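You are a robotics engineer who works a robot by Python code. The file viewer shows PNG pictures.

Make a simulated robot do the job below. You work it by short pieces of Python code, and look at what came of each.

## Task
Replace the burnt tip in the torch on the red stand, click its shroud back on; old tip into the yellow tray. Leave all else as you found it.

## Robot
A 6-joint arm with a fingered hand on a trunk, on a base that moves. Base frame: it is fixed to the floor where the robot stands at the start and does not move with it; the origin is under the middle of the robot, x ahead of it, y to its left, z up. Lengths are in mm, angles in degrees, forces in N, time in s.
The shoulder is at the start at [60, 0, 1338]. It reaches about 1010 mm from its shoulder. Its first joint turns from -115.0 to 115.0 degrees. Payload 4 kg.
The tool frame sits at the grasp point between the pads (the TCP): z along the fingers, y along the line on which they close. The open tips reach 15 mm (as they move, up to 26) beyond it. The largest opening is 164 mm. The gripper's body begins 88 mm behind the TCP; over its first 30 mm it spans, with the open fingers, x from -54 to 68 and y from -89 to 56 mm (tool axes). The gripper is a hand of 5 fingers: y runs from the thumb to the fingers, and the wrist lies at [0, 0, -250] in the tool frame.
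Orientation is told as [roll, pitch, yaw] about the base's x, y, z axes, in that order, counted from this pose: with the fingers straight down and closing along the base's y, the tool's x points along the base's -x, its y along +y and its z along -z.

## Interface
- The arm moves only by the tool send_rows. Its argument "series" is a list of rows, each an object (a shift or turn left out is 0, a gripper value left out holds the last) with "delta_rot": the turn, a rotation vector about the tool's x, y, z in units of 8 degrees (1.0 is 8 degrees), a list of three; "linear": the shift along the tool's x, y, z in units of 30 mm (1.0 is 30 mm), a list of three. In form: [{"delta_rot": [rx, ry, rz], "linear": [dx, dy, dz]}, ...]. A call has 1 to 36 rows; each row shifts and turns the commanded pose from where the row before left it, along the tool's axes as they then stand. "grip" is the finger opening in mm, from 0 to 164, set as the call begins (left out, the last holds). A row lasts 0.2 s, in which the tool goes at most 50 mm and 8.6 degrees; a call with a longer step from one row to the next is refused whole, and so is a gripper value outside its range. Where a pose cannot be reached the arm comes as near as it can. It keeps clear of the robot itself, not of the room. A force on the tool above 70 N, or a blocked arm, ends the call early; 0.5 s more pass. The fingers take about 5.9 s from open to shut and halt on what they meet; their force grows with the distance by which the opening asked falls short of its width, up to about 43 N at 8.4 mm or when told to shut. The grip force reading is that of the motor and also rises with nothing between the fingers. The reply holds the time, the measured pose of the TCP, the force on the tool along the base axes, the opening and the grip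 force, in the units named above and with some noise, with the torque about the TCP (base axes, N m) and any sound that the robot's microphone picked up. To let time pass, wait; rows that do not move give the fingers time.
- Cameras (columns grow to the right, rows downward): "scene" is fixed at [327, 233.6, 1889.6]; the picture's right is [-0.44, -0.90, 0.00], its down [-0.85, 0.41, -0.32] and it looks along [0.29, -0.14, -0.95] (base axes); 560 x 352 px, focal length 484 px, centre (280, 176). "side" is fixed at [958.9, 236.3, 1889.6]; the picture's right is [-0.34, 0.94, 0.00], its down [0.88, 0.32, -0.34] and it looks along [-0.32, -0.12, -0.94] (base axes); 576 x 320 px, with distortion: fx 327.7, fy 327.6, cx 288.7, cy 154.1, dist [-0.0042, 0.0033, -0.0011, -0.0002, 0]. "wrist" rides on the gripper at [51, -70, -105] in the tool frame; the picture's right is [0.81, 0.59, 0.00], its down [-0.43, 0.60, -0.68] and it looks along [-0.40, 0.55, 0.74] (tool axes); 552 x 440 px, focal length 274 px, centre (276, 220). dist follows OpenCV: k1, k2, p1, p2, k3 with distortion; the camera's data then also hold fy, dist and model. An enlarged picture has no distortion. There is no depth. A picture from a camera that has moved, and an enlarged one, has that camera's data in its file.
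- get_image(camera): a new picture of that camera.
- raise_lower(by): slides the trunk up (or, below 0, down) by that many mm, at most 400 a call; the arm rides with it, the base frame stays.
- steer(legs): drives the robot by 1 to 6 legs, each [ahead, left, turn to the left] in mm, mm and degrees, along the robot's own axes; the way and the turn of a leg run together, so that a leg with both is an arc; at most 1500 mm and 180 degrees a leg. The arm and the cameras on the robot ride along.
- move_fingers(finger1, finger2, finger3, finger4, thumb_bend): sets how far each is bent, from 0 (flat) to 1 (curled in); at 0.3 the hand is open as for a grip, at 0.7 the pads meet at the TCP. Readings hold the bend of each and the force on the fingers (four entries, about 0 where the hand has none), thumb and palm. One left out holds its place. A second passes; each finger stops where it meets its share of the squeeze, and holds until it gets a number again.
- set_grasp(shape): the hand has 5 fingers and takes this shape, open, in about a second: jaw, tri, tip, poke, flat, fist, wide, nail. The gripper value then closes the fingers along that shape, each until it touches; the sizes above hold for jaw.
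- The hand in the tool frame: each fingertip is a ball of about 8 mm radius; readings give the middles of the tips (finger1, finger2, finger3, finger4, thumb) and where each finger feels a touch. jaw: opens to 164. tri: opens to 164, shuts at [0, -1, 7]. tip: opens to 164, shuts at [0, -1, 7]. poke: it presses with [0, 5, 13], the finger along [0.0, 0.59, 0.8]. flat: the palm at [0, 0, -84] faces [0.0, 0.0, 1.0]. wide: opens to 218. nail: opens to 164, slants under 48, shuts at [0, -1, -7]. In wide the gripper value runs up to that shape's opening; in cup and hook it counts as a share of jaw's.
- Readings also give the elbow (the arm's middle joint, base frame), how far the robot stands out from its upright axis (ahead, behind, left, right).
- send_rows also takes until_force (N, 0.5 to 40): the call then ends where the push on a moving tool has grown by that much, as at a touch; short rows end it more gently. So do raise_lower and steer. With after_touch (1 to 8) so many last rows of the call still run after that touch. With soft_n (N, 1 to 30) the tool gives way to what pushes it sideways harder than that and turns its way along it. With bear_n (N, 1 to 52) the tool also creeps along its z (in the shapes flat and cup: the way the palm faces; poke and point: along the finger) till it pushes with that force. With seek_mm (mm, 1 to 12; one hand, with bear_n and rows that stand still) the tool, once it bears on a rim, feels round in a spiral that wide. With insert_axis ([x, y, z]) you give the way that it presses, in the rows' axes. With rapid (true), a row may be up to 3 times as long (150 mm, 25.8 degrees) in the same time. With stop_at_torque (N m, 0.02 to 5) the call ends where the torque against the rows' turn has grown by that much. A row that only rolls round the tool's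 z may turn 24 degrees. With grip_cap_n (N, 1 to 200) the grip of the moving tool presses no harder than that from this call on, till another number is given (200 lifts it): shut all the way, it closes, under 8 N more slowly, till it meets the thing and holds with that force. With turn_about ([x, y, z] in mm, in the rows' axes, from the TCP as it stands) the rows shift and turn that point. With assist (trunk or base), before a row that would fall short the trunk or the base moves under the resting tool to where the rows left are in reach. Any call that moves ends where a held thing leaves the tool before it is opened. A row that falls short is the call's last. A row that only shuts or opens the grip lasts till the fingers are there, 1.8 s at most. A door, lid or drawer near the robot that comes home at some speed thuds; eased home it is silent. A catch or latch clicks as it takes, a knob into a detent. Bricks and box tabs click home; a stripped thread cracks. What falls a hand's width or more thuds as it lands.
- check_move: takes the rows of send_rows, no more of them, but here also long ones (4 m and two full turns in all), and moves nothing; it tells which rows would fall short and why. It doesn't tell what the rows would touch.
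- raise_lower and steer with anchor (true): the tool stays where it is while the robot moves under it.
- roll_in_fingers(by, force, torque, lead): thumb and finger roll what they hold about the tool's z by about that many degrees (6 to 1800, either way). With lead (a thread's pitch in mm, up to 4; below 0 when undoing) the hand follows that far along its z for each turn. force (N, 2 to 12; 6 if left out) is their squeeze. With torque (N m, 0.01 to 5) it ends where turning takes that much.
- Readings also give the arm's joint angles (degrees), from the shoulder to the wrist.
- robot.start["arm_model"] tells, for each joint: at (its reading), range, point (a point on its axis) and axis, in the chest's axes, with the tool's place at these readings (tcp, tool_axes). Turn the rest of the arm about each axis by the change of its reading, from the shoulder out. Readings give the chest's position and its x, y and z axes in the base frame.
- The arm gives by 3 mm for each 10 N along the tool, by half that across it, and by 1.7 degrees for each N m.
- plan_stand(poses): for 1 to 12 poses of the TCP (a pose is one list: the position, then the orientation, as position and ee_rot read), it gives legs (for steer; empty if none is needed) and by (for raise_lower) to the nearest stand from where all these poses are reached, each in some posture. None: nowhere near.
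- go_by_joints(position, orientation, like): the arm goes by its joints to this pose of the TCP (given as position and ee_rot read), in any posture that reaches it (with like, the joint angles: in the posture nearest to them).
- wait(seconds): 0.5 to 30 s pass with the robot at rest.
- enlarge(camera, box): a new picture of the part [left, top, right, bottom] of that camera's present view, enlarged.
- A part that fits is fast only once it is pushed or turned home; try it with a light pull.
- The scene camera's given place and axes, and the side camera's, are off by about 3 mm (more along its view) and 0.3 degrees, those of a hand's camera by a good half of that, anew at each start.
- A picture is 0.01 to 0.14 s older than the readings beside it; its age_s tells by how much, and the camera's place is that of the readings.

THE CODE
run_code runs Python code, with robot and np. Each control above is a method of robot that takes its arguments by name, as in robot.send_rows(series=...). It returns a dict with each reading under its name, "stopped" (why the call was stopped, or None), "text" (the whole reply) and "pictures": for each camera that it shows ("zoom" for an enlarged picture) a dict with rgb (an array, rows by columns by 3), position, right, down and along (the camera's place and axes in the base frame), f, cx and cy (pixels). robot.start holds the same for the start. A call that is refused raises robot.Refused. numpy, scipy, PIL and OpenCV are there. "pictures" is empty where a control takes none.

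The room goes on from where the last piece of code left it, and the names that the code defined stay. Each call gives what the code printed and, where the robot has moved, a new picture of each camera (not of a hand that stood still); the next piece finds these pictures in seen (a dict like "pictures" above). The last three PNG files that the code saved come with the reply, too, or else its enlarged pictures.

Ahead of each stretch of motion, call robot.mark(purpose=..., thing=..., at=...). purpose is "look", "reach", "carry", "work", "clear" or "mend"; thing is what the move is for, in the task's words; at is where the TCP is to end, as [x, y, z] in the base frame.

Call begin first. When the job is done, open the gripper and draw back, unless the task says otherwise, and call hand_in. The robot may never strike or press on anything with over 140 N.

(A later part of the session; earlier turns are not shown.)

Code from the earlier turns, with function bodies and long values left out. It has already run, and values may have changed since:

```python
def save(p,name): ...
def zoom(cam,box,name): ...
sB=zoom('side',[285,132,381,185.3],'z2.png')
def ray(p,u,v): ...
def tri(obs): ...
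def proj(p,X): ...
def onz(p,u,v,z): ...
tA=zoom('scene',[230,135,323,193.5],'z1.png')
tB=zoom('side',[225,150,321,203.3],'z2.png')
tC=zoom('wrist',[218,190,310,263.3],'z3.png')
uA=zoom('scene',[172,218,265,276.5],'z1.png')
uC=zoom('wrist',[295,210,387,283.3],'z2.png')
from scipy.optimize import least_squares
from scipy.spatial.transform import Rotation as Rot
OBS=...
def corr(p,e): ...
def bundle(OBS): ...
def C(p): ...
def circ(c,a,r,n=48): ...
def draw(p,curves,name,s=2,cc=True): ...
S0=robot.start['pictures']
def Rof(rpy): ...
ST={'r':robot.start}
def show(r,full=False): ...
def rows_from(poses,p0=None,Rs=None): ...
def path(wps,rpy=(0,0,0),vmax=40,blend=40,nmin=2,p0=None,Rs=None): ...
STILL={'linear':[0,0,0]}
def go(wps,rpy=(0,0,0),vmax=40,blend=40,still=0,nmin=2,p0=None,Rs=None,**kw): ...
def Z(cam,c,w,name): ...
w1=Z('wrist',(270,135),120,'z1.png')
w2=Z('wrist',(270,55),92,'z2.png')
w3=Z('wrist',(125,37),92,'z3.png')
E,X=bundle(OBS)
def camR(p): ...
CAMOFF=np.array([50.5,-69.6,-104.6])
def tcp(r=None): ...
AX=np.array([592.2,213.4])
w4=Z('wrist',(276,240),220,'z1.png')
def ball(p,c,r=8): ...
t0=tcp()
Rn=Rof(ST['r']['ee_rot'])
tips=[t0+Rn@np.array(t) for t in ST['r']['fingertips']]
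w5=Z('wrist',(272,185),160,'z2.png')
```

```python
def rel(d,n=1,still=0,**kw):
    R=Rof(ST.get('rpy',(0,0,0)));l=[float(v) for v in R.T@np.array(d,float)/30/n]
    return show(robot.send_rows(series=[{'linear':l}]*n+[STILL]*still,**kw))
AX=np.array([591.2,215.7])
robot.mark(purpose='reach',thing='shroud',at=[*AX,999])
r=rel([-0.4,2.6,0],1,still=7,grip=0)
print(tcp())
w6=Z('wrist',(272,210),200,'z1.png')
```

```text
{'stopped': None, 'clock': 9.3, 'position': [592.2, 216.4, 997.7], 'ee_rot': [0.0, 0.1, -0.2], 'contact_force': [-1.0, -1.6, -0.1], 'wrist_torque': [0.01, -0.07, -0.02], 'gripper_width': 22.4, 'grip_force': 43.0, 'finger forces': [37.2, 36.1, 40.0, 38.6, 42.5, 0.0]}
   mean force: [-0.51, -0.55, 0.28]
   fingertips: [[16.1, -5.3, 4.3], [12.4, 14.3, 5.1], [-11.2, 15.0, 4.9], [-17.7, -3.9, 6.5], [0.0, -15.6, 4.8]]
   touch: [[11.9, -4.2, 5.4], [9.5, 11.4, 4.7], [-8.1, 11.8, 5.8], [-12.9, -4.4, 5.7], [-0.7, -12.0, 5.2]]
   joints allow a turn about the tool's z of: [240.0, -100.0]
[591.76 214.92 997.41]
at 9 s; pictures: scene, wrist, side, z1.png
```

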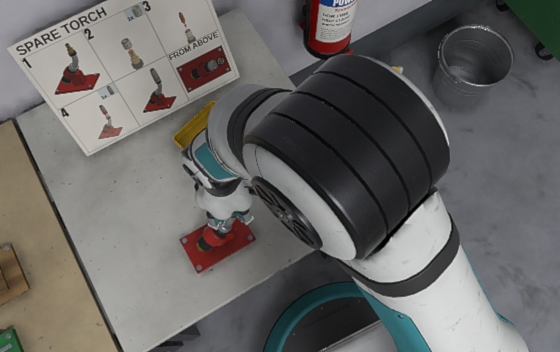

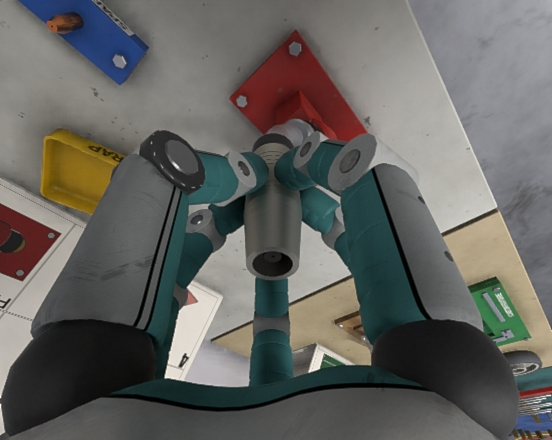

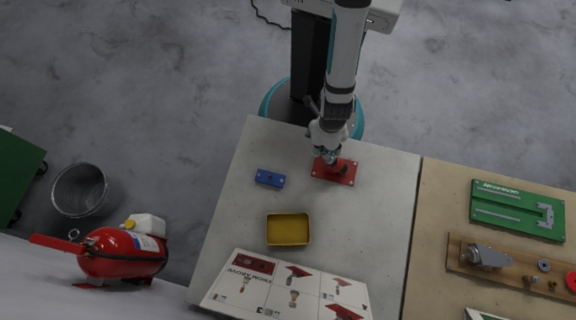

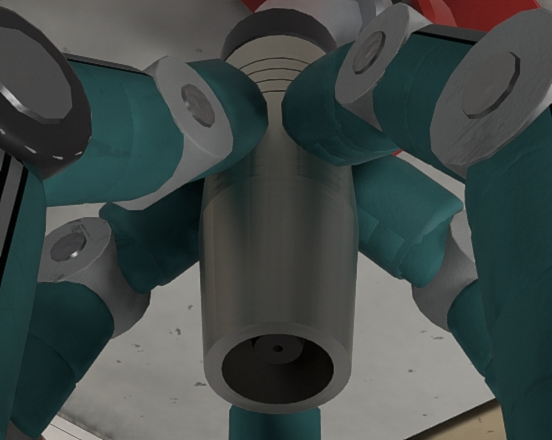

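```python
G_SH=tcp().copy();W_SH=w6
robot.mark(purpose='work',thing='shroud',at=[*AX,1022])
r=rel([0,0,25],10)
print(tcp())
w7=Z('wrist',(272,210),200,'z1.png')
```

```text
{'stopped': None, 'clock': 11.6, 'position': [592.1, 214.8, 1023.6], 'ee_rot': [-0.1, 0.1, -0.1], 'contact_force': [0.1, -0.6, -0.8], 'wrist_torque': [0.02, 0.0, -0.02], 'gripper_width': 22.5, 'grip_force': 43.3, 'finger forces': [37.0, 38.2, 41.9, 40.2, 42.9, 0.0]}
   fingertips: [[16.1, -5.3, 4.3], [11.3, 14.8, 5.6], [-11.2, 15.0, 4.9], [-17.5, -4.7, 5.8], [0.0, -15.6, 4.8]]
   touch: [[11.3, -4.6, 4.7], [7.9, 11.3, 5.4], [-7.9, 11.4, 5.8], [-12.5, -4.6, 4.6], [-1.2, -12.6, 5.4]]
   joints allow a turn about the tool's z of: [240.0, -100.0]
   heard: pop
[ 592.64  213.63 1023.79]
at 12 s; pictures: scene, wrist, side, z1.png
```

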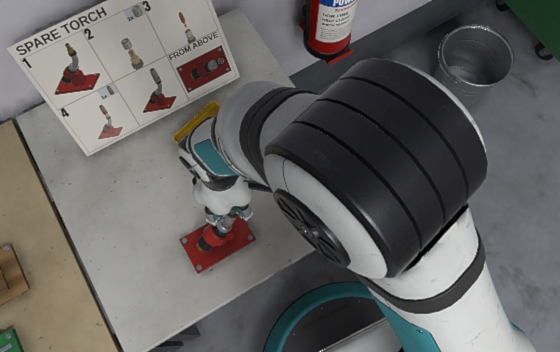

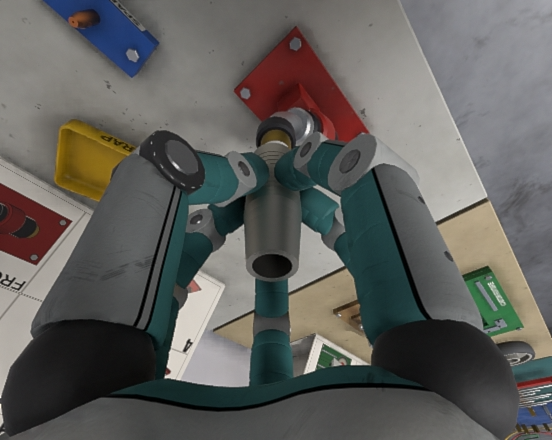

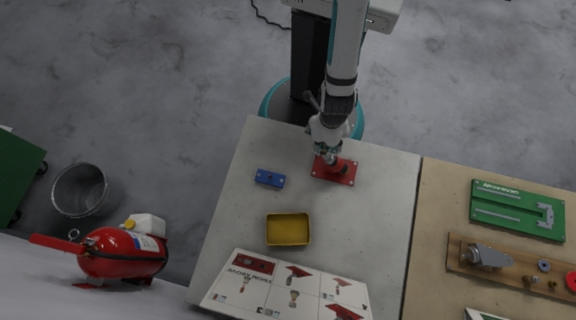

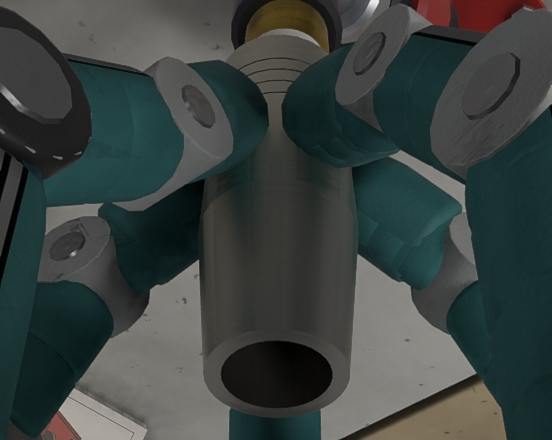

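```python
robot.mark(purpose='carry',thing='shroud',at=[*AX,1100])
r=rel([0,0.5,76],8)
print(tcp())
w8=Z('wrist',(272,135),92,'z1.png')
a8=Z('scene',(228,208),93,'z2.png')
b8=Z('side',(328,150),96,'z3.png')
```

```text
{'stopped': None, 'clock': 13.8, 'position': [593.1, 216.2, 1099.4], 'ee_rot': [-0.1, 0.1, -0.1], 'contact_force': [-1.4, -0.2, -0.5], 'wrist_torque': [-0.01, 0.01, -0.02], 'gripper_width': 20.5, 'grip_force': 43.5, 'finger forces': [33.2, 55.2, 0.0, 0.0, 0.0, 0.0]}
   fingertips: [[1.2, 18.0, -8.0], [-14.1, 18.2, -3.1], [-19.4, -8.0, -3.0], [-6.0, -14.2, 1.0], [0.3, -13.5, 2.6]]
   touch: [[-1.4, 16.1, -7.9], [-11.0, 14.9, 0.3], -, -, -]
   joints allow a turn about the tool's z of: [240.0, -100.0]
[ 593.54  214.43 1100.79]
at 14 s; pictures: scene, wrist, side, z1.png, z2.png, z3.png
```

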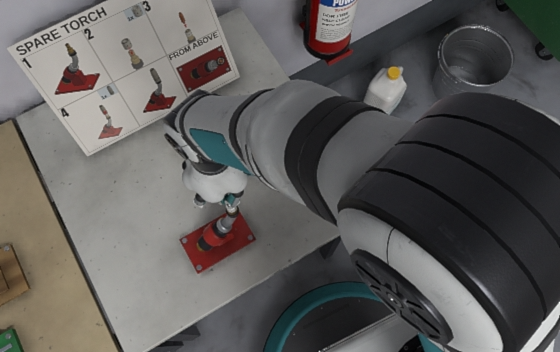

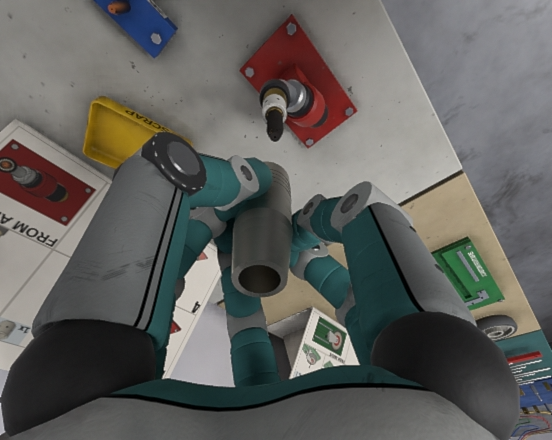

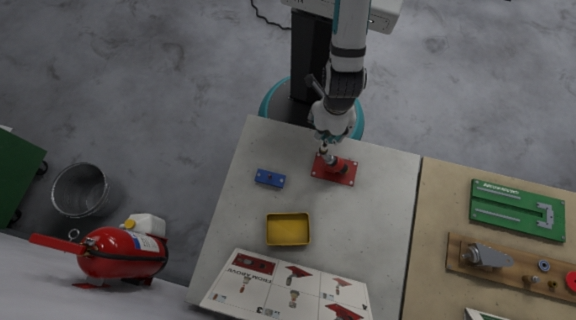

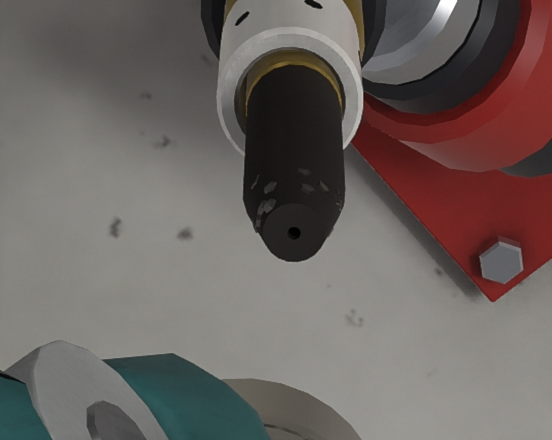

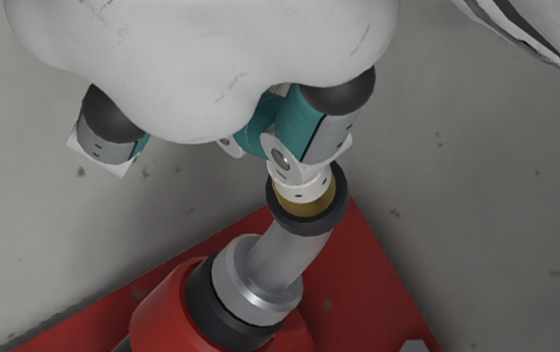

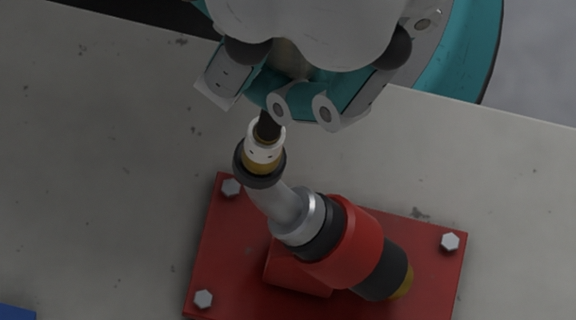

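```python
w9=Z('wrist',(265,228),190,'z1.png')
draw(w9,[],'z1.png')
w10=Z('wrist',(275,108),92,'z2.png')
b9=Z('side',(330,130),96,'z3.png')
```

```text
at 14 s; pictures: z1.png, z2.png, z3.png
```

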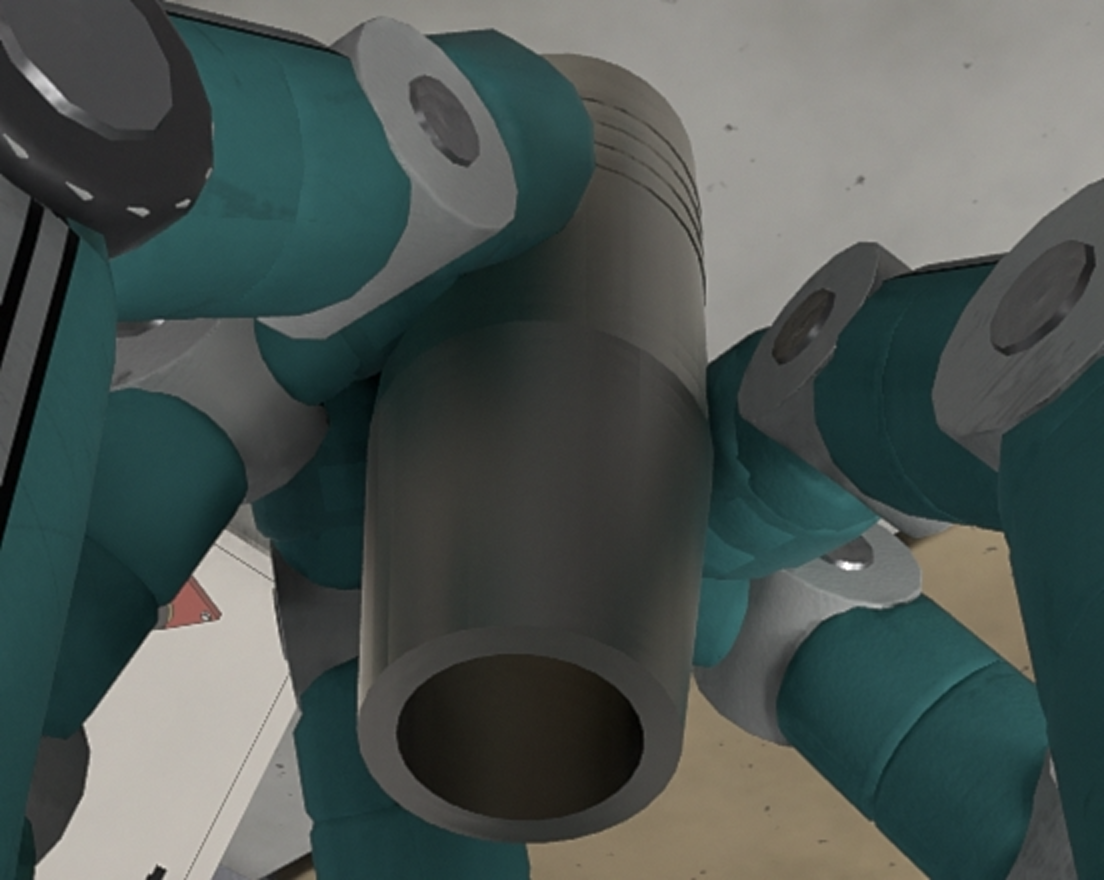

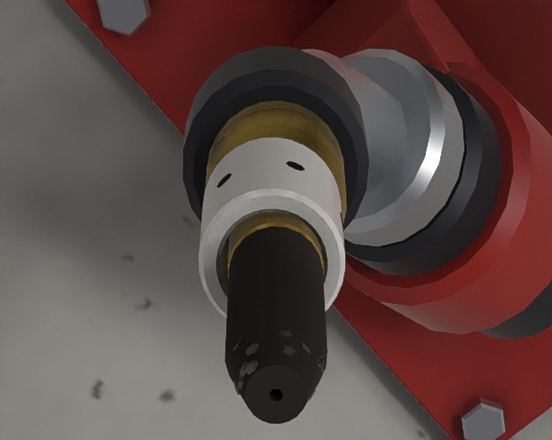

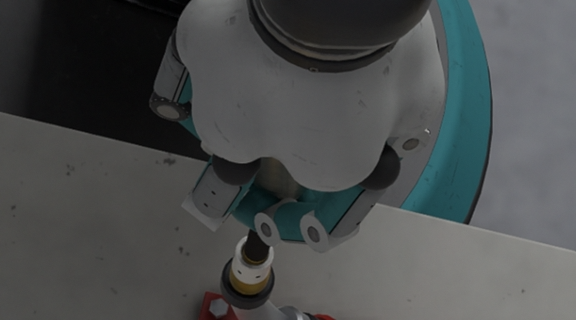

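```python
def cdist(p,c,a,r,pts):
    q=proj(p,circ(c,a,r,361));out=[]
    cen=q.mean(0)
    for t in np.array(pts,float):
        d=np.linalg.norm(q-t,axis=1);i=np.argmin(d[:-1]);tg=q[(i+1)%360]-q[(i-1)%360];n=np.array([tg[1],-tg[0]]);n/=np.linalg.norm(n)
        if n@(q[i]-cen)<0:n=-n
        out.append(n@(t-q[i]))
    return out
h=lambda L:(np.array(L,float)/2).tolist()
D1={'in':[(212.5,340),(333,340),(272,286.5),(272,393)],'out':[(193,338),(352,338),(272,268),(272,407.5)],'bot':[(280,41)],'tap':[(277,153)]}
D4={'in':[(226,285),(326,285),(276,251),(276,319)],'out':[(210,283),(343,283)]}
D5={'bot':h([(580,169),(500,188),(660,190)]),'tap':h([(580,513),(480,535),(680,532),(400,600),(760,595),(383,660),(775,660)])}
D9={'in':h([(397,735),(644,735),(520,654),(522,819)]),'out':h([(358,725),(683,735),(520,626),(530,843)]),'tap':h([(540,320),(620,335),(690,395),(440,342)]),'bot':h([(570,54),(620,65),(665,100),(690,145)])}
def shres(p,T,a,m,D):
    ri,ro,rb,lt,L=m;r=[]
    for k,(c,rad) in {'in':(T,ri),'out':(T,ro),'tap':(T-a*lt,rb),'bot':(T-a*L,rb)}.items():
        if k in D:r+=cdist(p,c,a,rad,D[k])
    return r
up=np.array([0,0,1.])
def f(x):
    return np.r_[shres(w1,x[:3],up,x[6:],D1),shres(w4,x[3:6],up,x[6:],D4),shres(w5,x[3:6],up,x[6:],D5),(x[:3]-x[3:6])/1.0,(x[10]-75)/1.0]
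s=least_squares(f,np.r_[X['stop'],X['stop'],7.5,10,14,28,75],diff_step=1e-5);print(s.x,s.cost,np.abs(s.fun).max());M=s.x[6:]
def fitsh(p,D,T0):
    def f(x):
        a=np.array([x[3],x[4],1]);a/=np.linalg.norm(a);return shres(p,x[:3],a,M,D)
    s=least_squares(f,np.r_[T0,0,0],x_scale=[1,1,1,.02,.02]);a=np.array([s.x[3],s.x[4],1]);a/=np.linalg.norm(a)
    print('fit',s.x[:3],np.degrees(s.x[3:]),s.cost,np.abs(s.fun).max());return s.x[:3],a
t0=tcp();T9,a9=fitsh(w9,D9,t0+[0,0,38])
print('top rel',T9-t0,'bottom rel',T9-a9*M[4]-t0)
draw(w9,[circ(T9,a9,M[0]),circ(T9,a9,M[1]),circ(T9-a9*M[3],a9,M[2]),circ(T9-a9*M[4],a9,M[2])],'z1.png',cc=False)
```

```text
[ 591.97  213.28 1035.85  592.01  213.55 1036.69    7.94   10.39   13.34
   28.33   74.08] 9.825899231175304 2.4939533219200243
fit [ 598.26  210.35 1145.45] [-2.87 -4.84] 1.2738999536274498 0.9579795361809137
top rel [ 4.73 -4.08 44.66] bottom rel [  8.42   2.15 -29.06]
at 14 s; pictures: z1.png
```

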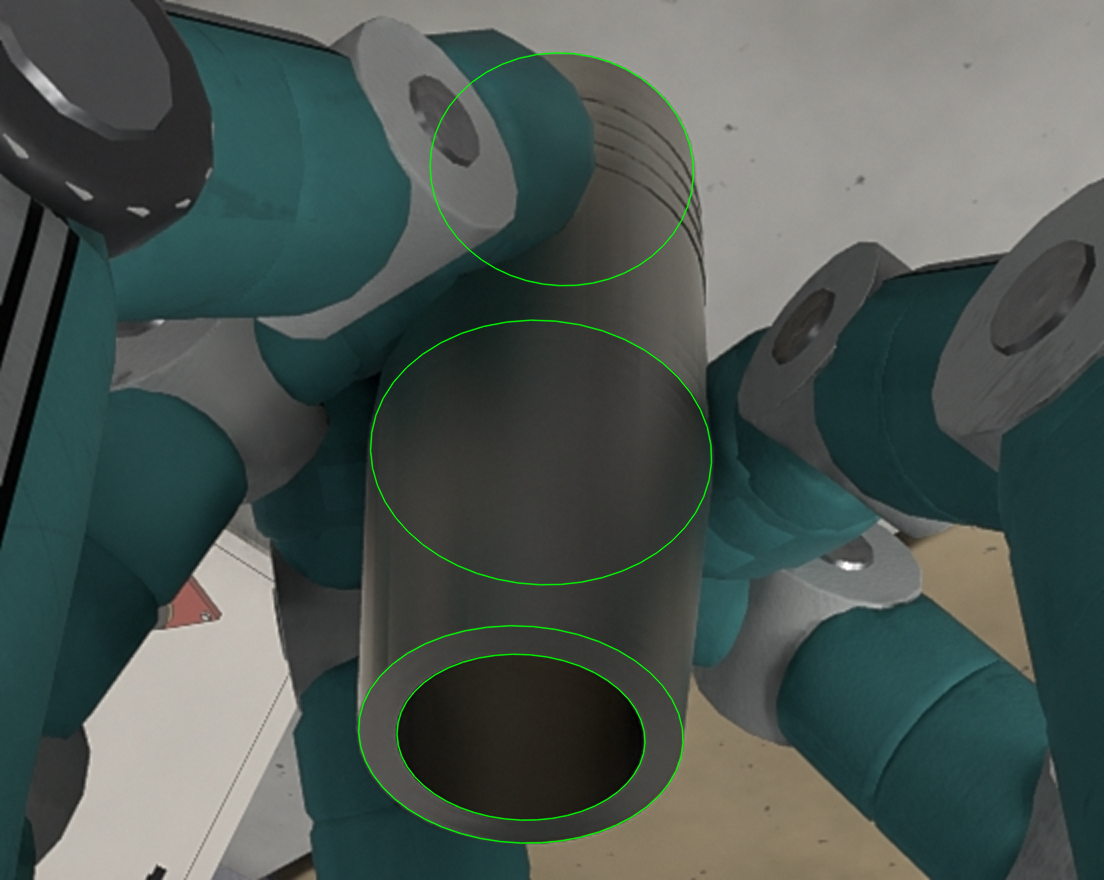

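```python
OT=tri([(w8,294,233),(w1,273.5,325.5),(w4,276,264.5),(w6,278,349)]);print('old tip top',OT)
rv=np.cross(a9,up);Rt=Rot.from_rotvec(rv/np.linalg.norm(rv)*np.arcsin(np.linalg.norm(rv)))
rpy=Rt.as_euler('xyz',degrees=True);print(rpy, Rt.apply(T9-a9*M[4]-t0))
PARK=np.array([730,350])
robot.mark(purpose='carry',thing='shroud',at=[*PARK,831])
r=go([[*PARK,1100],[*PARK,845]],rpy=rpy,vmax=36,blend=90,p0=tcp())
ST['rpy']=rpy
print(tcp())
w11=Z('wrist',(265,228),190,'z1.png')
```

```text
old tip top (array([ 591.9 ,  212.57, 1032.44]), array([0.84, 0.48, 0.58, 0.42]))
[-4.83  2.86 -0.12] [  6.96  -0.32 -29.53]
{'stopped': None, 'clock': 17.5, 'position': [729.9, 353.0, 847.3], 'ee_rot': [-4.2, 2.4, 0.1], 'contact_force': [-0.4, 0.4, -0.8], 'wrist_torque': [-0.02, 0.0, -0.03], 'gripper_width': 20.5, 'grip_force': 43.0, 'finger forces': [34.0, 54.6, 0.0, 0.0, 0.1, 0.0]}
   fingertips: [[1.2, 18.0, -8.0], [-14.1, 18.2, -3.1], [-19.4, -8.0, -3.0], [-6.0, -14.2, 1.0], [-1.1, -13.7, 3.8]]
   touch: [[-2.5, 15.7, -8.0], [-10.9, 16.0, 0.0], -, -, -]
   joints allow a turn about the tool's z of: [230.0, -110.0]
[731.37 353.73 848.16]
at 17 s; pictures: scene, wrist, side, z1.png
```

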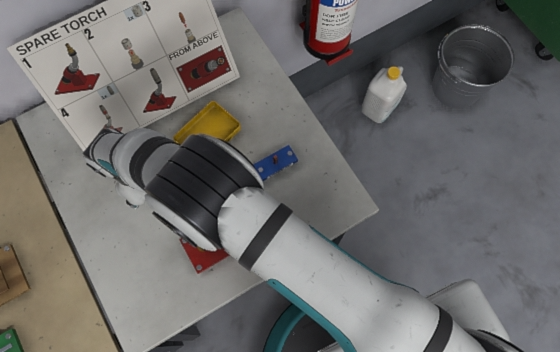

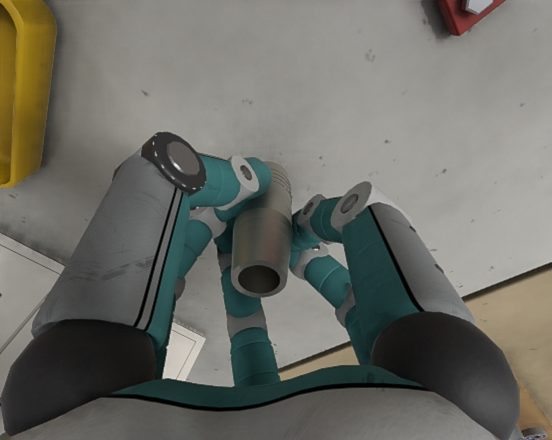

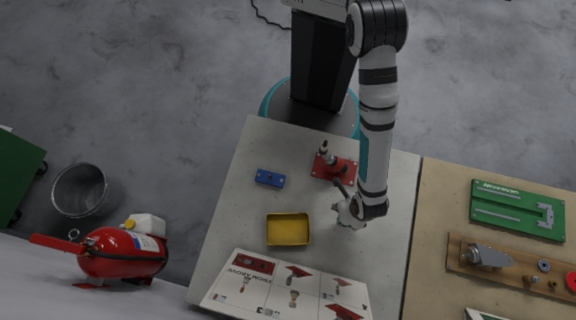

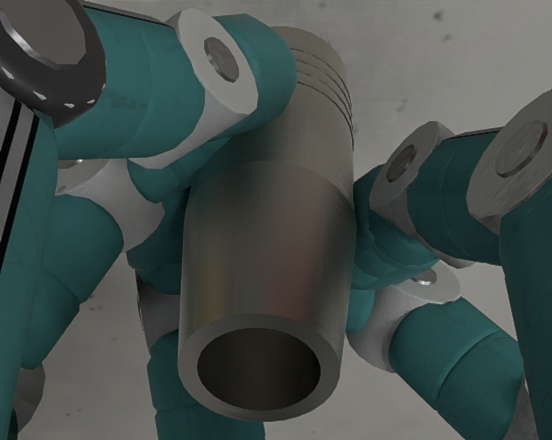

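```python
r=rel([0,0,-24],12,until_force=3)
print(tcp())
```

```text
{'stopped': "stopped in row 10: the force on the tool changed by as much as was asked; the commanded pose now lies on the row's line, as far along as the tool got", 'clock': 19.9, 'position': [729.7, 351.8, 831.0], 'ee_rot': [-4.6, 2.5, 0.1], 'contact_force': [-0.2, 0.4, -0.3], 'wrist_torque': [-0.04, 0.0, 0.03], 'gripper_width': 20.4, 'grip_force': 43.0, 'finger forces': [34.5, 54.8, 0.0, 0.1, 0.1, 0.0]}
   fingertips: [[1.2, 18.0, -8.0], [-14.1, 18.2, -3.1], [-19.4, -8.0, -3.0], [-6.0, -14.2, 1.0], [-1.1, -13.7, 3.8]]
   touch: [[-1.7, 16.3, -8.0], [-11.2, 15.5, -0.9], -, -, -]
   joints allow a turn about the tool's z of: [230.0, -110.0]
   stopped in row 10: the force on the tool changed by as much as was asked; the commanded pose now lies on the row's line, as far along as the tool got
[731.35 351.27 830.66]
at 20 s; pictures: scene, wrist, side
```

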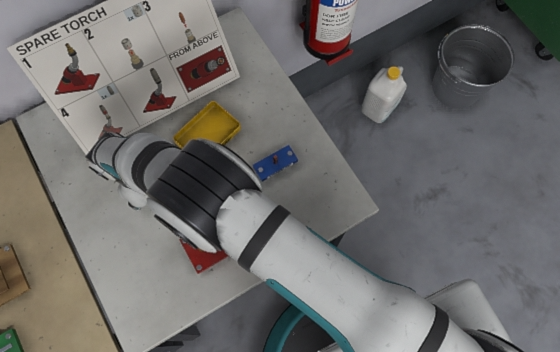

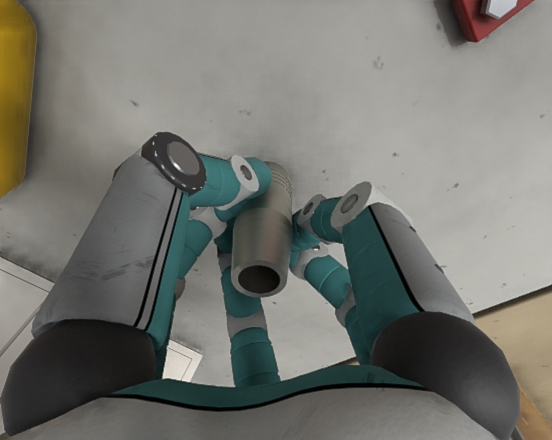

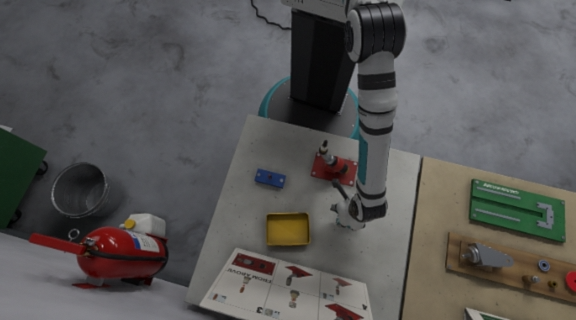

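```python
robot.mark(purpose='clear',thing='shroud',at=[*PARK,831])
r=show(robot.send_rows(series=[STILL]*3,grip_cap_n=6))
w12=Z('wrist',(265,228),190,'z1.png')
```

```text
{'stopped': None, 'clock': 20.9, 'position': [732.1, 353.6, 835.0], 'ee_rot': [-4.6, 2.5, 0.0], 'contact_force': [2.1, 1.7, 7.2], 'wrist_torque': [0.11, -0.01, -0.04], 'gripper_width': 18.9, 'grip_force': 8.0, 'finger forces': [13.2, 14.1, 12.3, 12.7, 13.1, 0.0]}
   mean force: [0.28, 0.25, 2.54]
   fingertips: [[13.2, 12.9, -0.7], [-2.7, 19.8, 2.8], [-19.3, -3.3, 0.4], [-8.1, -14.5, 3.6], [0.3, -16.5, 6.2]]
   touch: [[9.4, 10.2, 0.0], [-2.1, 15.4, 3.0], [-14.3, -2.7, 1.0], [-6.0, -14.2, 5.9], [-1.3, -13.4, 7.1]]
   joints allow a turn about the tool's z of: [230.0, -110.0]
at 21 s; pictures: scene, wrist, side, z1.png
```

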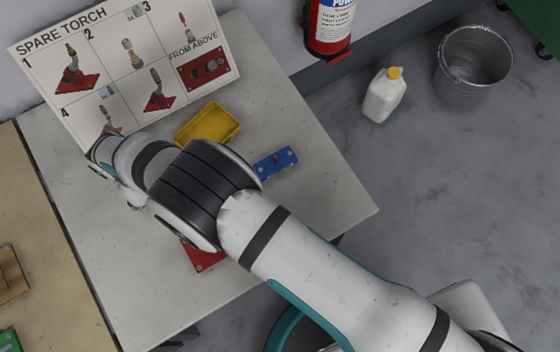

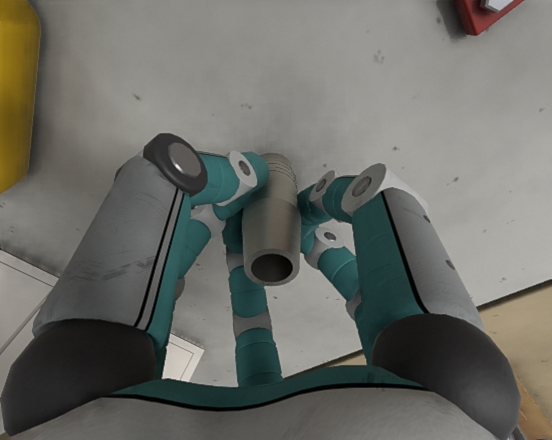

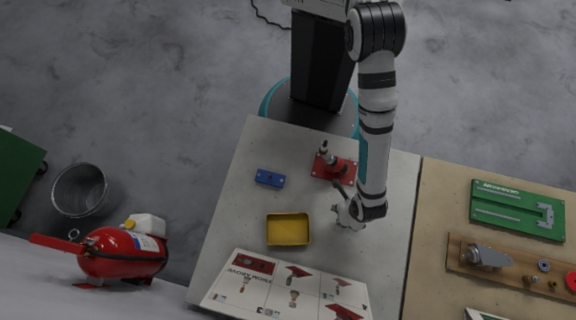

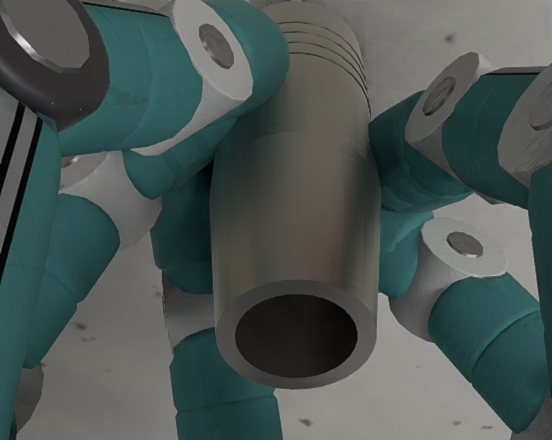

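```python
t0=tcp()
T12,a12=fitsh(w12,{'in':[(235,334),(357,336),(296,294),(297,377)],'out':[(216,332),(377,335),(296,280),(297,389)],'tap':[(295,131)],'bot':[(322,3),(345,17),(360,42)]},t0+[0,0,38])
print(t0,T12-t0,T12-a12*M[4])
draw(w12,[circ(T12,a12,M[0]),circ(T12,a12,M[1]),circ(T12-a12*M[3],a12,M[2]),circ(T12-a12*M[4],a12,M[2])],'z1.png',cc=False)
```

```text
fit [733.73 353.15 875.61] [-0.53  1.33] 0.711421917844929 0.5775401730788526
[732.26 352.89 834.16] [ 1.47  0.26 41.45] [734.42 351.42 801.55]
at 21 s; pictures: z1.png
```

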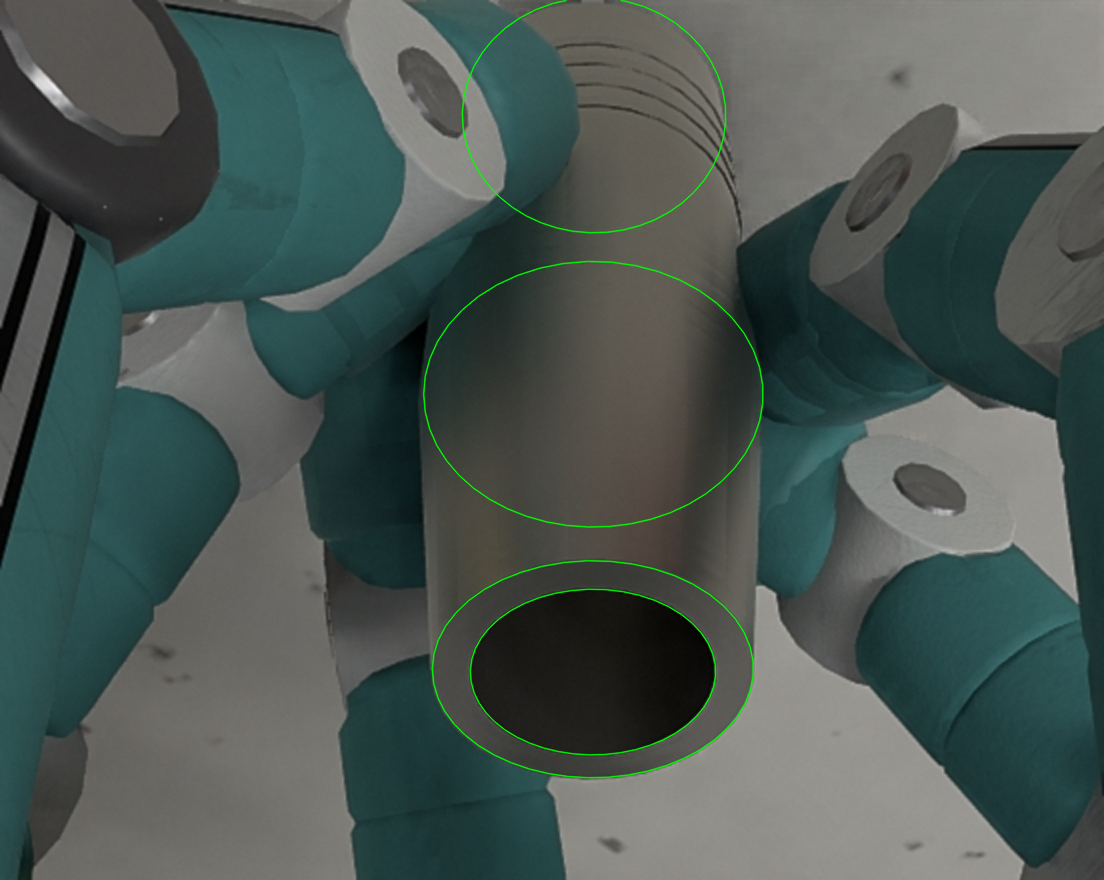

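```python
r=show(robot.send_rows(series=[STILL]*2,grip=50))
w13=Z('wrist',(272,218),190,'z1.png')
```

```text
{'stopped': None, 'clock': 23.4, 'position': [733.6, 354.3, 836.4], 'ee_rot': [-4.5, 2.5, -0.1], 'contact_force': [0.7, -0.6, 0.0], 'wrist_torque': [0.04, 0.04, 0.02], 'gripper_width': 49.6, 'grip_force': 0.0, 'finger forces': [0.0, 0.0, 0.0, 0.1, 0.1, 0.0]}
   mean force: [0.3, -0.02, 0.16]
   fingertips: [[31.1, -10.1, 5.9], [18.9, 27.1, 7.9], [-20.0, 26.5, 5.9], [-31.3, -9.4, 5.3], [0.3, -32.4, 7.4]]
   joints allow a turn about the tool's z of: [230.0, -110.0]
at 23 s; pictures: scene, wrist, side, z1.png
```

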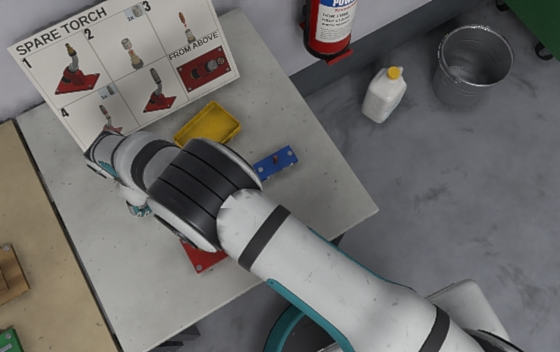

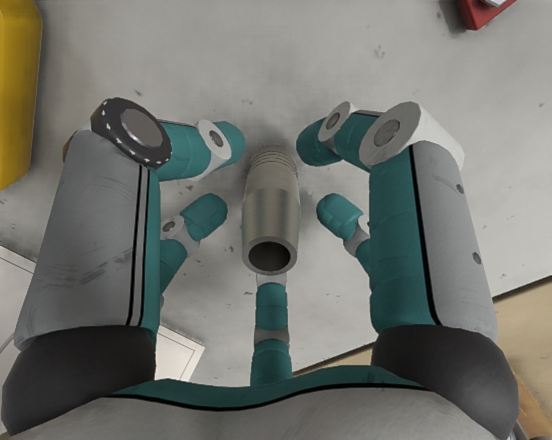

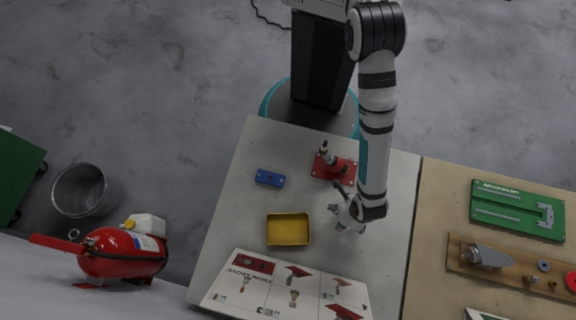

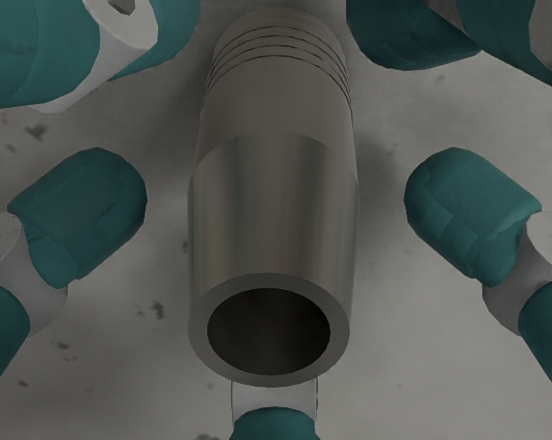

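```python
t0=tcp()
T13,a13=fitsh(w13,{'in':[(207,331),(330.5,332),(269,288),(269,375)],'out':[(188,329),(350,330),(269,272.5),(269,387.5)],'tap':[(274,131)],'bot':[(280,6),(320,16),(235,18)]},t0+[0,0,38])
robot.mark(purpose='clear',thing='shroud',at=[734,354,930])
r=go([[734,354,930]],vmax=30,p0=t0);ST['rpy']=(0,0,0)
robot.mark(purpose='reach',thing='burnt tip',at=[*AX,1062])
r=show(robot.set_grasp(shape='tip'))
r=go([[725,346,1085],[*AX,1085],[*AX,1062]],vmax=22,blend=60,p0=tcp(),grip=28,grip_cap_n=12,still=2)
print(tcp())
w14=Z('wrist',(272,170),130,'z1.png')
```

```text
fit [732.62 349.96 875.28] [0.34 0.5 ] 4.6211388966898435 1.5985125397954445
{'stopped': None, 'clock': 24.9, 'position': [732.4, 353.7, 925.4], 'ee_rot': [0.0, -0.1, 0.0], 'contact_force': [-0.2, -0.1, 0.8], 'wrist_torque': [-0.02, 0.03, 0.0], 'gripper_width': 49.7, 'grip_force': 0.1, 'finger forces': [0.0, 0.0, 0.0, 0.0, 0.0, 0.0]}
   fingertips: [[31.1, -10.1, 5.9], [18.9, 27.1, 7.9], [-19.9, 27.0, 6.9], [-31.3, -9.4, 5.3], [0.3, -32.4, 7.4]]
   joints allow a turn about the tool's z of: [230.0, -110.0]
{'stopped': None, 'clock': 25.8, 'position': [732.3, 353.8, 925.2], 'ee_rot': [0.0, 0.0, 0.0], 'contact_force': [0.2, -0.3, -0.9], 'wrist_torque': [0.02, -0.02, -0.02], 'gripper_width': 157.0, 'grip_force': 0.0, 'finger forces': [0.0, 0.1, 0.1, 0.0, 0.0, 0.1]}
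   fingertips: [[108.7, -34.7, -6.5], [51.7, 71.9, 8.5], [-51.1, 70.4, 6.1], [-110.8, -35.9, -7.5], [0.1, -89.0, 7.7]]
{'stopped': None, 'clock': 30.5, 'position': [590.3, 214.0, 1062.8], 'ee_rot': [0.0, 0.0, 0.0], 'contact_force': [-0.4, -0.4, -0.9], 'wrist_torque': [0.02, -0.01, -0.01], 'gripper_width': 29.5, 'grip_force': 0.0, 'finger forces': [0.0, 0.0, 0.0, 0.1, 0.0, 0.1]}
   mean force: [0.03, -0.21, 0.09]
   fingertips: [[111.4, -36.4, -9.6], [12.3, 17.9, 5.4], [-12.1, 18.3, 5.1], [-113.7, -36.6, -10.4], [-0.6, -21.7, 5.9]]
   joints allow a turn about the tool's z of: [240.0, -100.0]
[ 590.9  214.4 1061.7]
at 31 s; pictures: scene, wrist, side, z1.png
```

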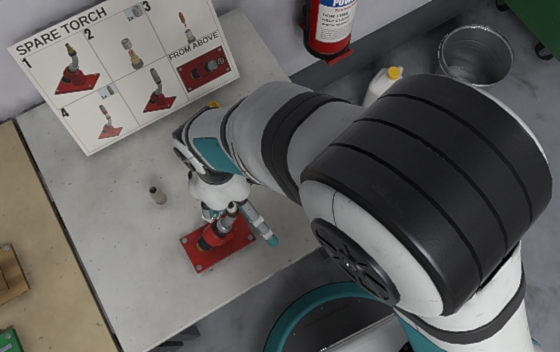

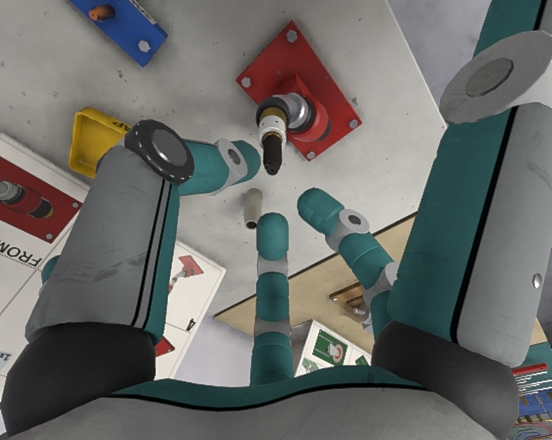

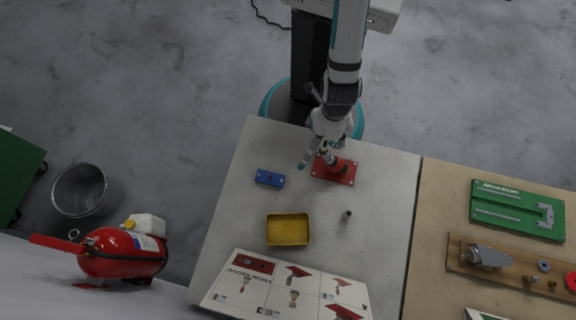

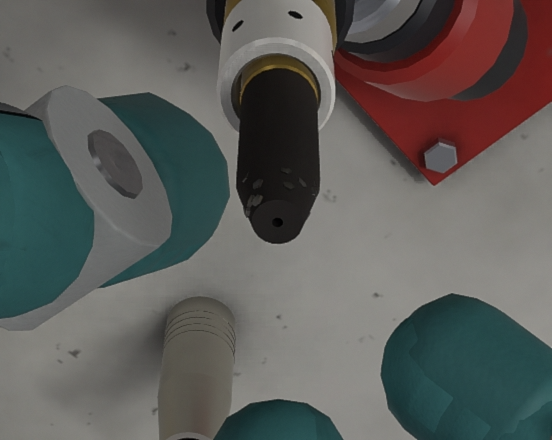

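```python
w15=Z('wrist',(273,140),92,'z1.png')
b15=Z('side',(328,150),96,'z2.png')
a15=Z('scene',(228,212),93,'z3.png')
P=onz(w14,278,222.5,1032.4);print(P,P-tcp())
cur=[circ(P,up,3.5),circ(P-up*10,up,5.5),circ(P-up*35,up,5.5),circ(P-up*38,up,9),circ(P-up*71,up,13.3)]
draw(w15,cur,'z1.png',cc=False)
```

```text
[ 591.87  212.48 1032.4 ] [  0.97  -1.92 -29.3 ]
at 31 s; pictures: z2.png, z3.png, z1.png
```

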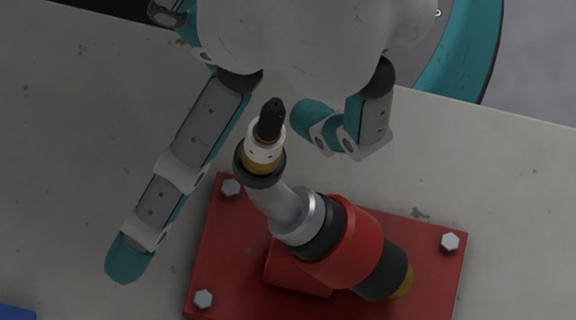

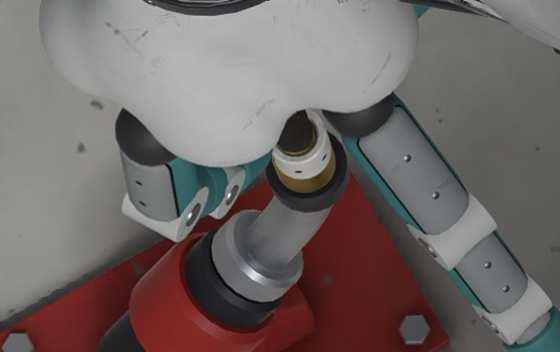

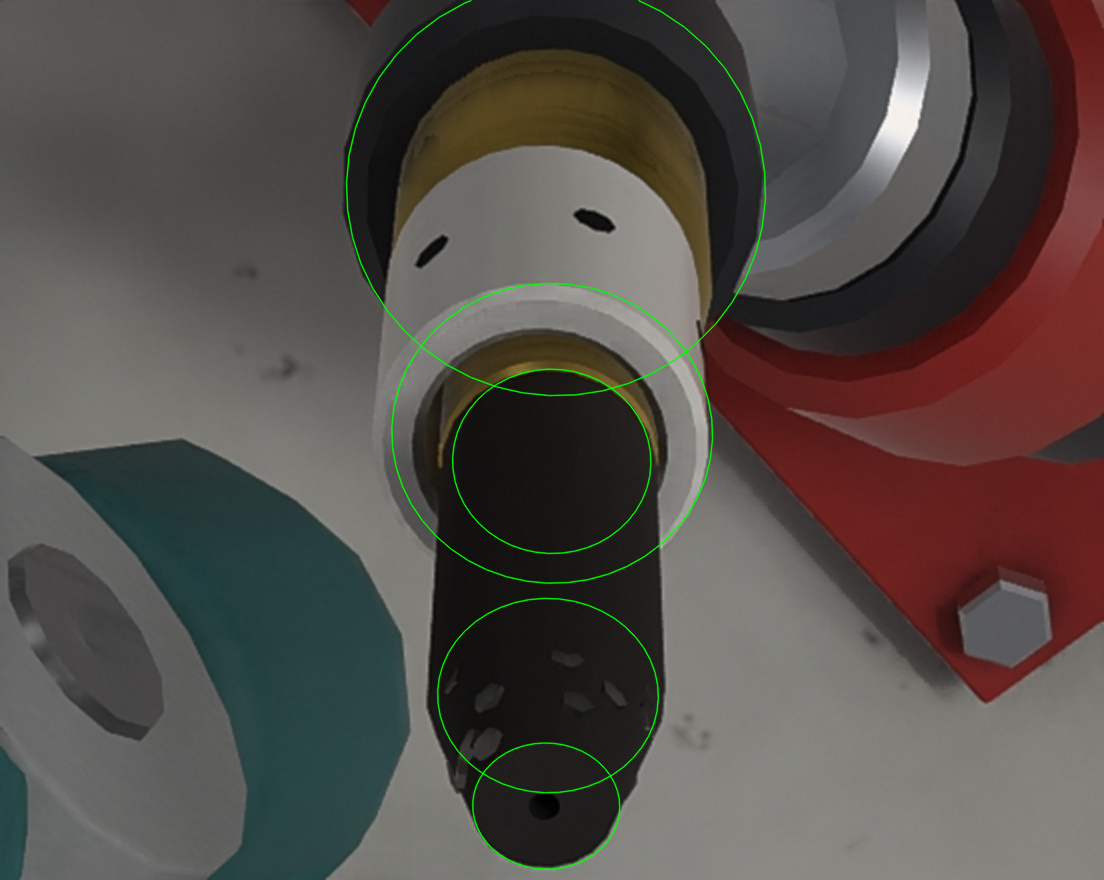

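```python
print(onz(w6,278,349,1032.4)-G_SH)
robot.mark(purpose='reach',thing='burnt tip',at=[591.8,215,1020])
r=go([[591.8,215,1020]],vmax=12,p0=tcp(),grip=22,still=1)
print(tcp())
w16=Z('wrist',(272,190),110,'z1.png')
```

```text
[-0.19 -2.86 34.99]
{'stopped': None, 'clock': 32.2, 'position': [590.4, 215.9, 1020.4], 'ee_rot': [0.0, 0.0, 0.0], 'contact_force': [0.5, -1.2, 0.5], 'wrist_torque': [-0.02, -0.03, 0.0], 'gripper_width': 22.8, 'grip_force': 0.0, 'finger forces': [0.0, 0.0, 0.0, 0.0, 0.0, 0.1]}
   fingertips: [[111.3, -35.8, -9.9], [11.5, 15.0, 6.6], [-11.5, 14.3, 5.8], [-111.7, -36.4, -11.5], [0.5, -18.7, 6.0]]
   joints allow a turn about the tool's z of: [240.0, -100.0]
[ 591.9  216.1 1020.9]
at 32 s; pictures: scene, wrist, side, z1.png
```

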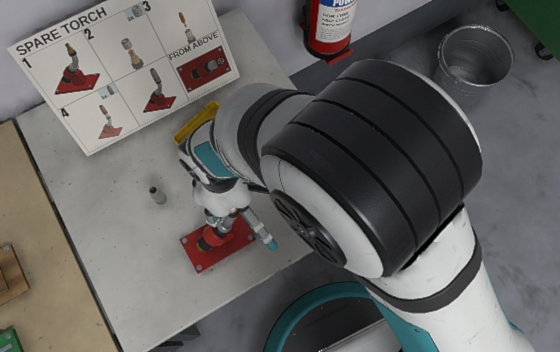

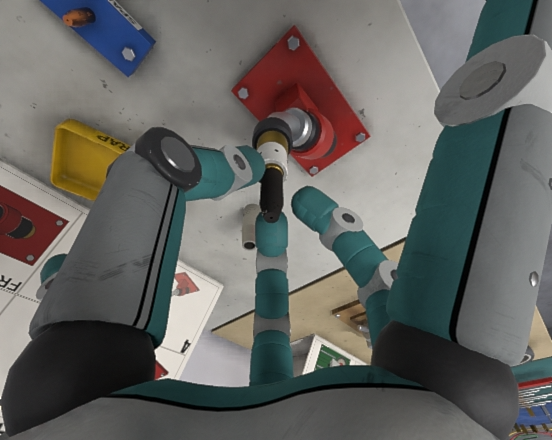

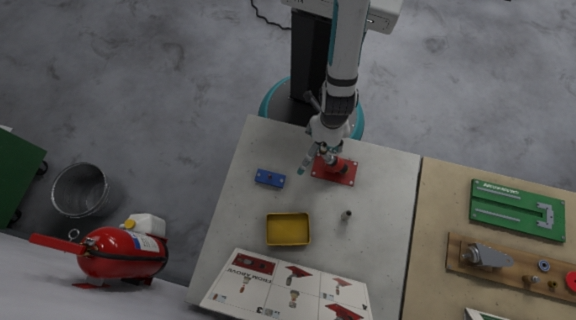

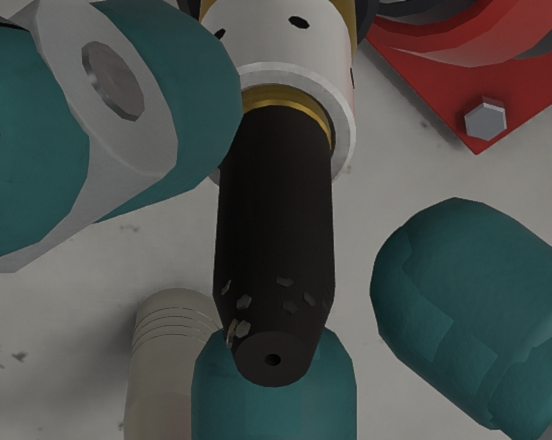

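```python
print(tri([(w16,273,359.5),(w14,278,222.5),(w8,294,233)]),onz(w16,273,359.5,1032.4)-tcp())
r=rel([0,-0.6,0],1,still=5,grip=0,grip_cap_n=10)
G_OLD=tcp();print(G_OLD)
w17=Z('wrist',(272,190),110,'z1.png')
robot.mark(purpose='work',thing='burnt tip',at=[591.8,215,1023])
r=rel([0,0,3],3,still=3)
print(tcp())
w18=Z('wrist',(272,190),110,'z2.png')
```

```text
(array([ 591.03,  210.91, 1035.6 ]), array([0.28, 0.37, 0.55])) [ 0.78 -2.6  11.5 ]
{'stopped': None, 'clock': 34.7, 'position': [590.6, 215.4, 1019.1], 'ee_rot': [0.0, 0.0, 0.0], 'contact_force': [-1.4, 2.3, -0.3], 'wrist_torque': [-0.01, 0.01, 0.05], 'gripper_width': 8.0, 'grip_force': 7.4, 'finger forces': [0.0, 5.5, 4.1, 0.0, 5.2, 0.1]}
   mean force: [-0.44, 1.85, 0.22]
   fingertips: [[100.0, -31.6, -0.7], [7.9, 10.4, 7.5], [-7.8, 10.9, 5.4], [-88.8, -28.7, 4.4], [-0.2, -10.2, 5.4]]
   touch: [-, [3.4, 6.7, 7.1], [-3.5, 5.4, 6.1], -, [-1.1, -4.3, 5.4]]
   joints allow a turn about the tool's z of: [240.0, -100.0]
[ 591.8  214.7 1019.8]
{'stopped': None, 'clock': 36.0, 'position': [591.1, 214.1, 1021.5], 'ee_rot': [0.0, 0.1, 0.1], 'contact_force': [-1.6, 0.7, -6.2], 'wrist_torque': [-0.02, -0.02, -0.01], 'gripper_width': 8.7, 'grip_force': 10.0, 'finger forces': [0.0, 5.3, 5.1, 0.1, 6.4, 0.0]}
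   mean force: [-0.74, 0.81, -5.99]
   fingertips: [[100.0, -31.6, -0.7], [6.6, 10.6, 7.0], [-7.8, 10.9, 5.4], [-88.8, -28.7, 4.4], [0.5, -9.1, 5.8]]
   touch: [-, [3.1, 7.3, 6.9], [-4.0, 6.8, 6.0], -, [-1.1, -4.2, 6.2]]
   joints allow a turn about the tool's z of: [240.0, -100.0]
[ 591.2   215.19 1020.01]
at 36 s; pictures: scene, wrist, side, z1.png, z2.png
```

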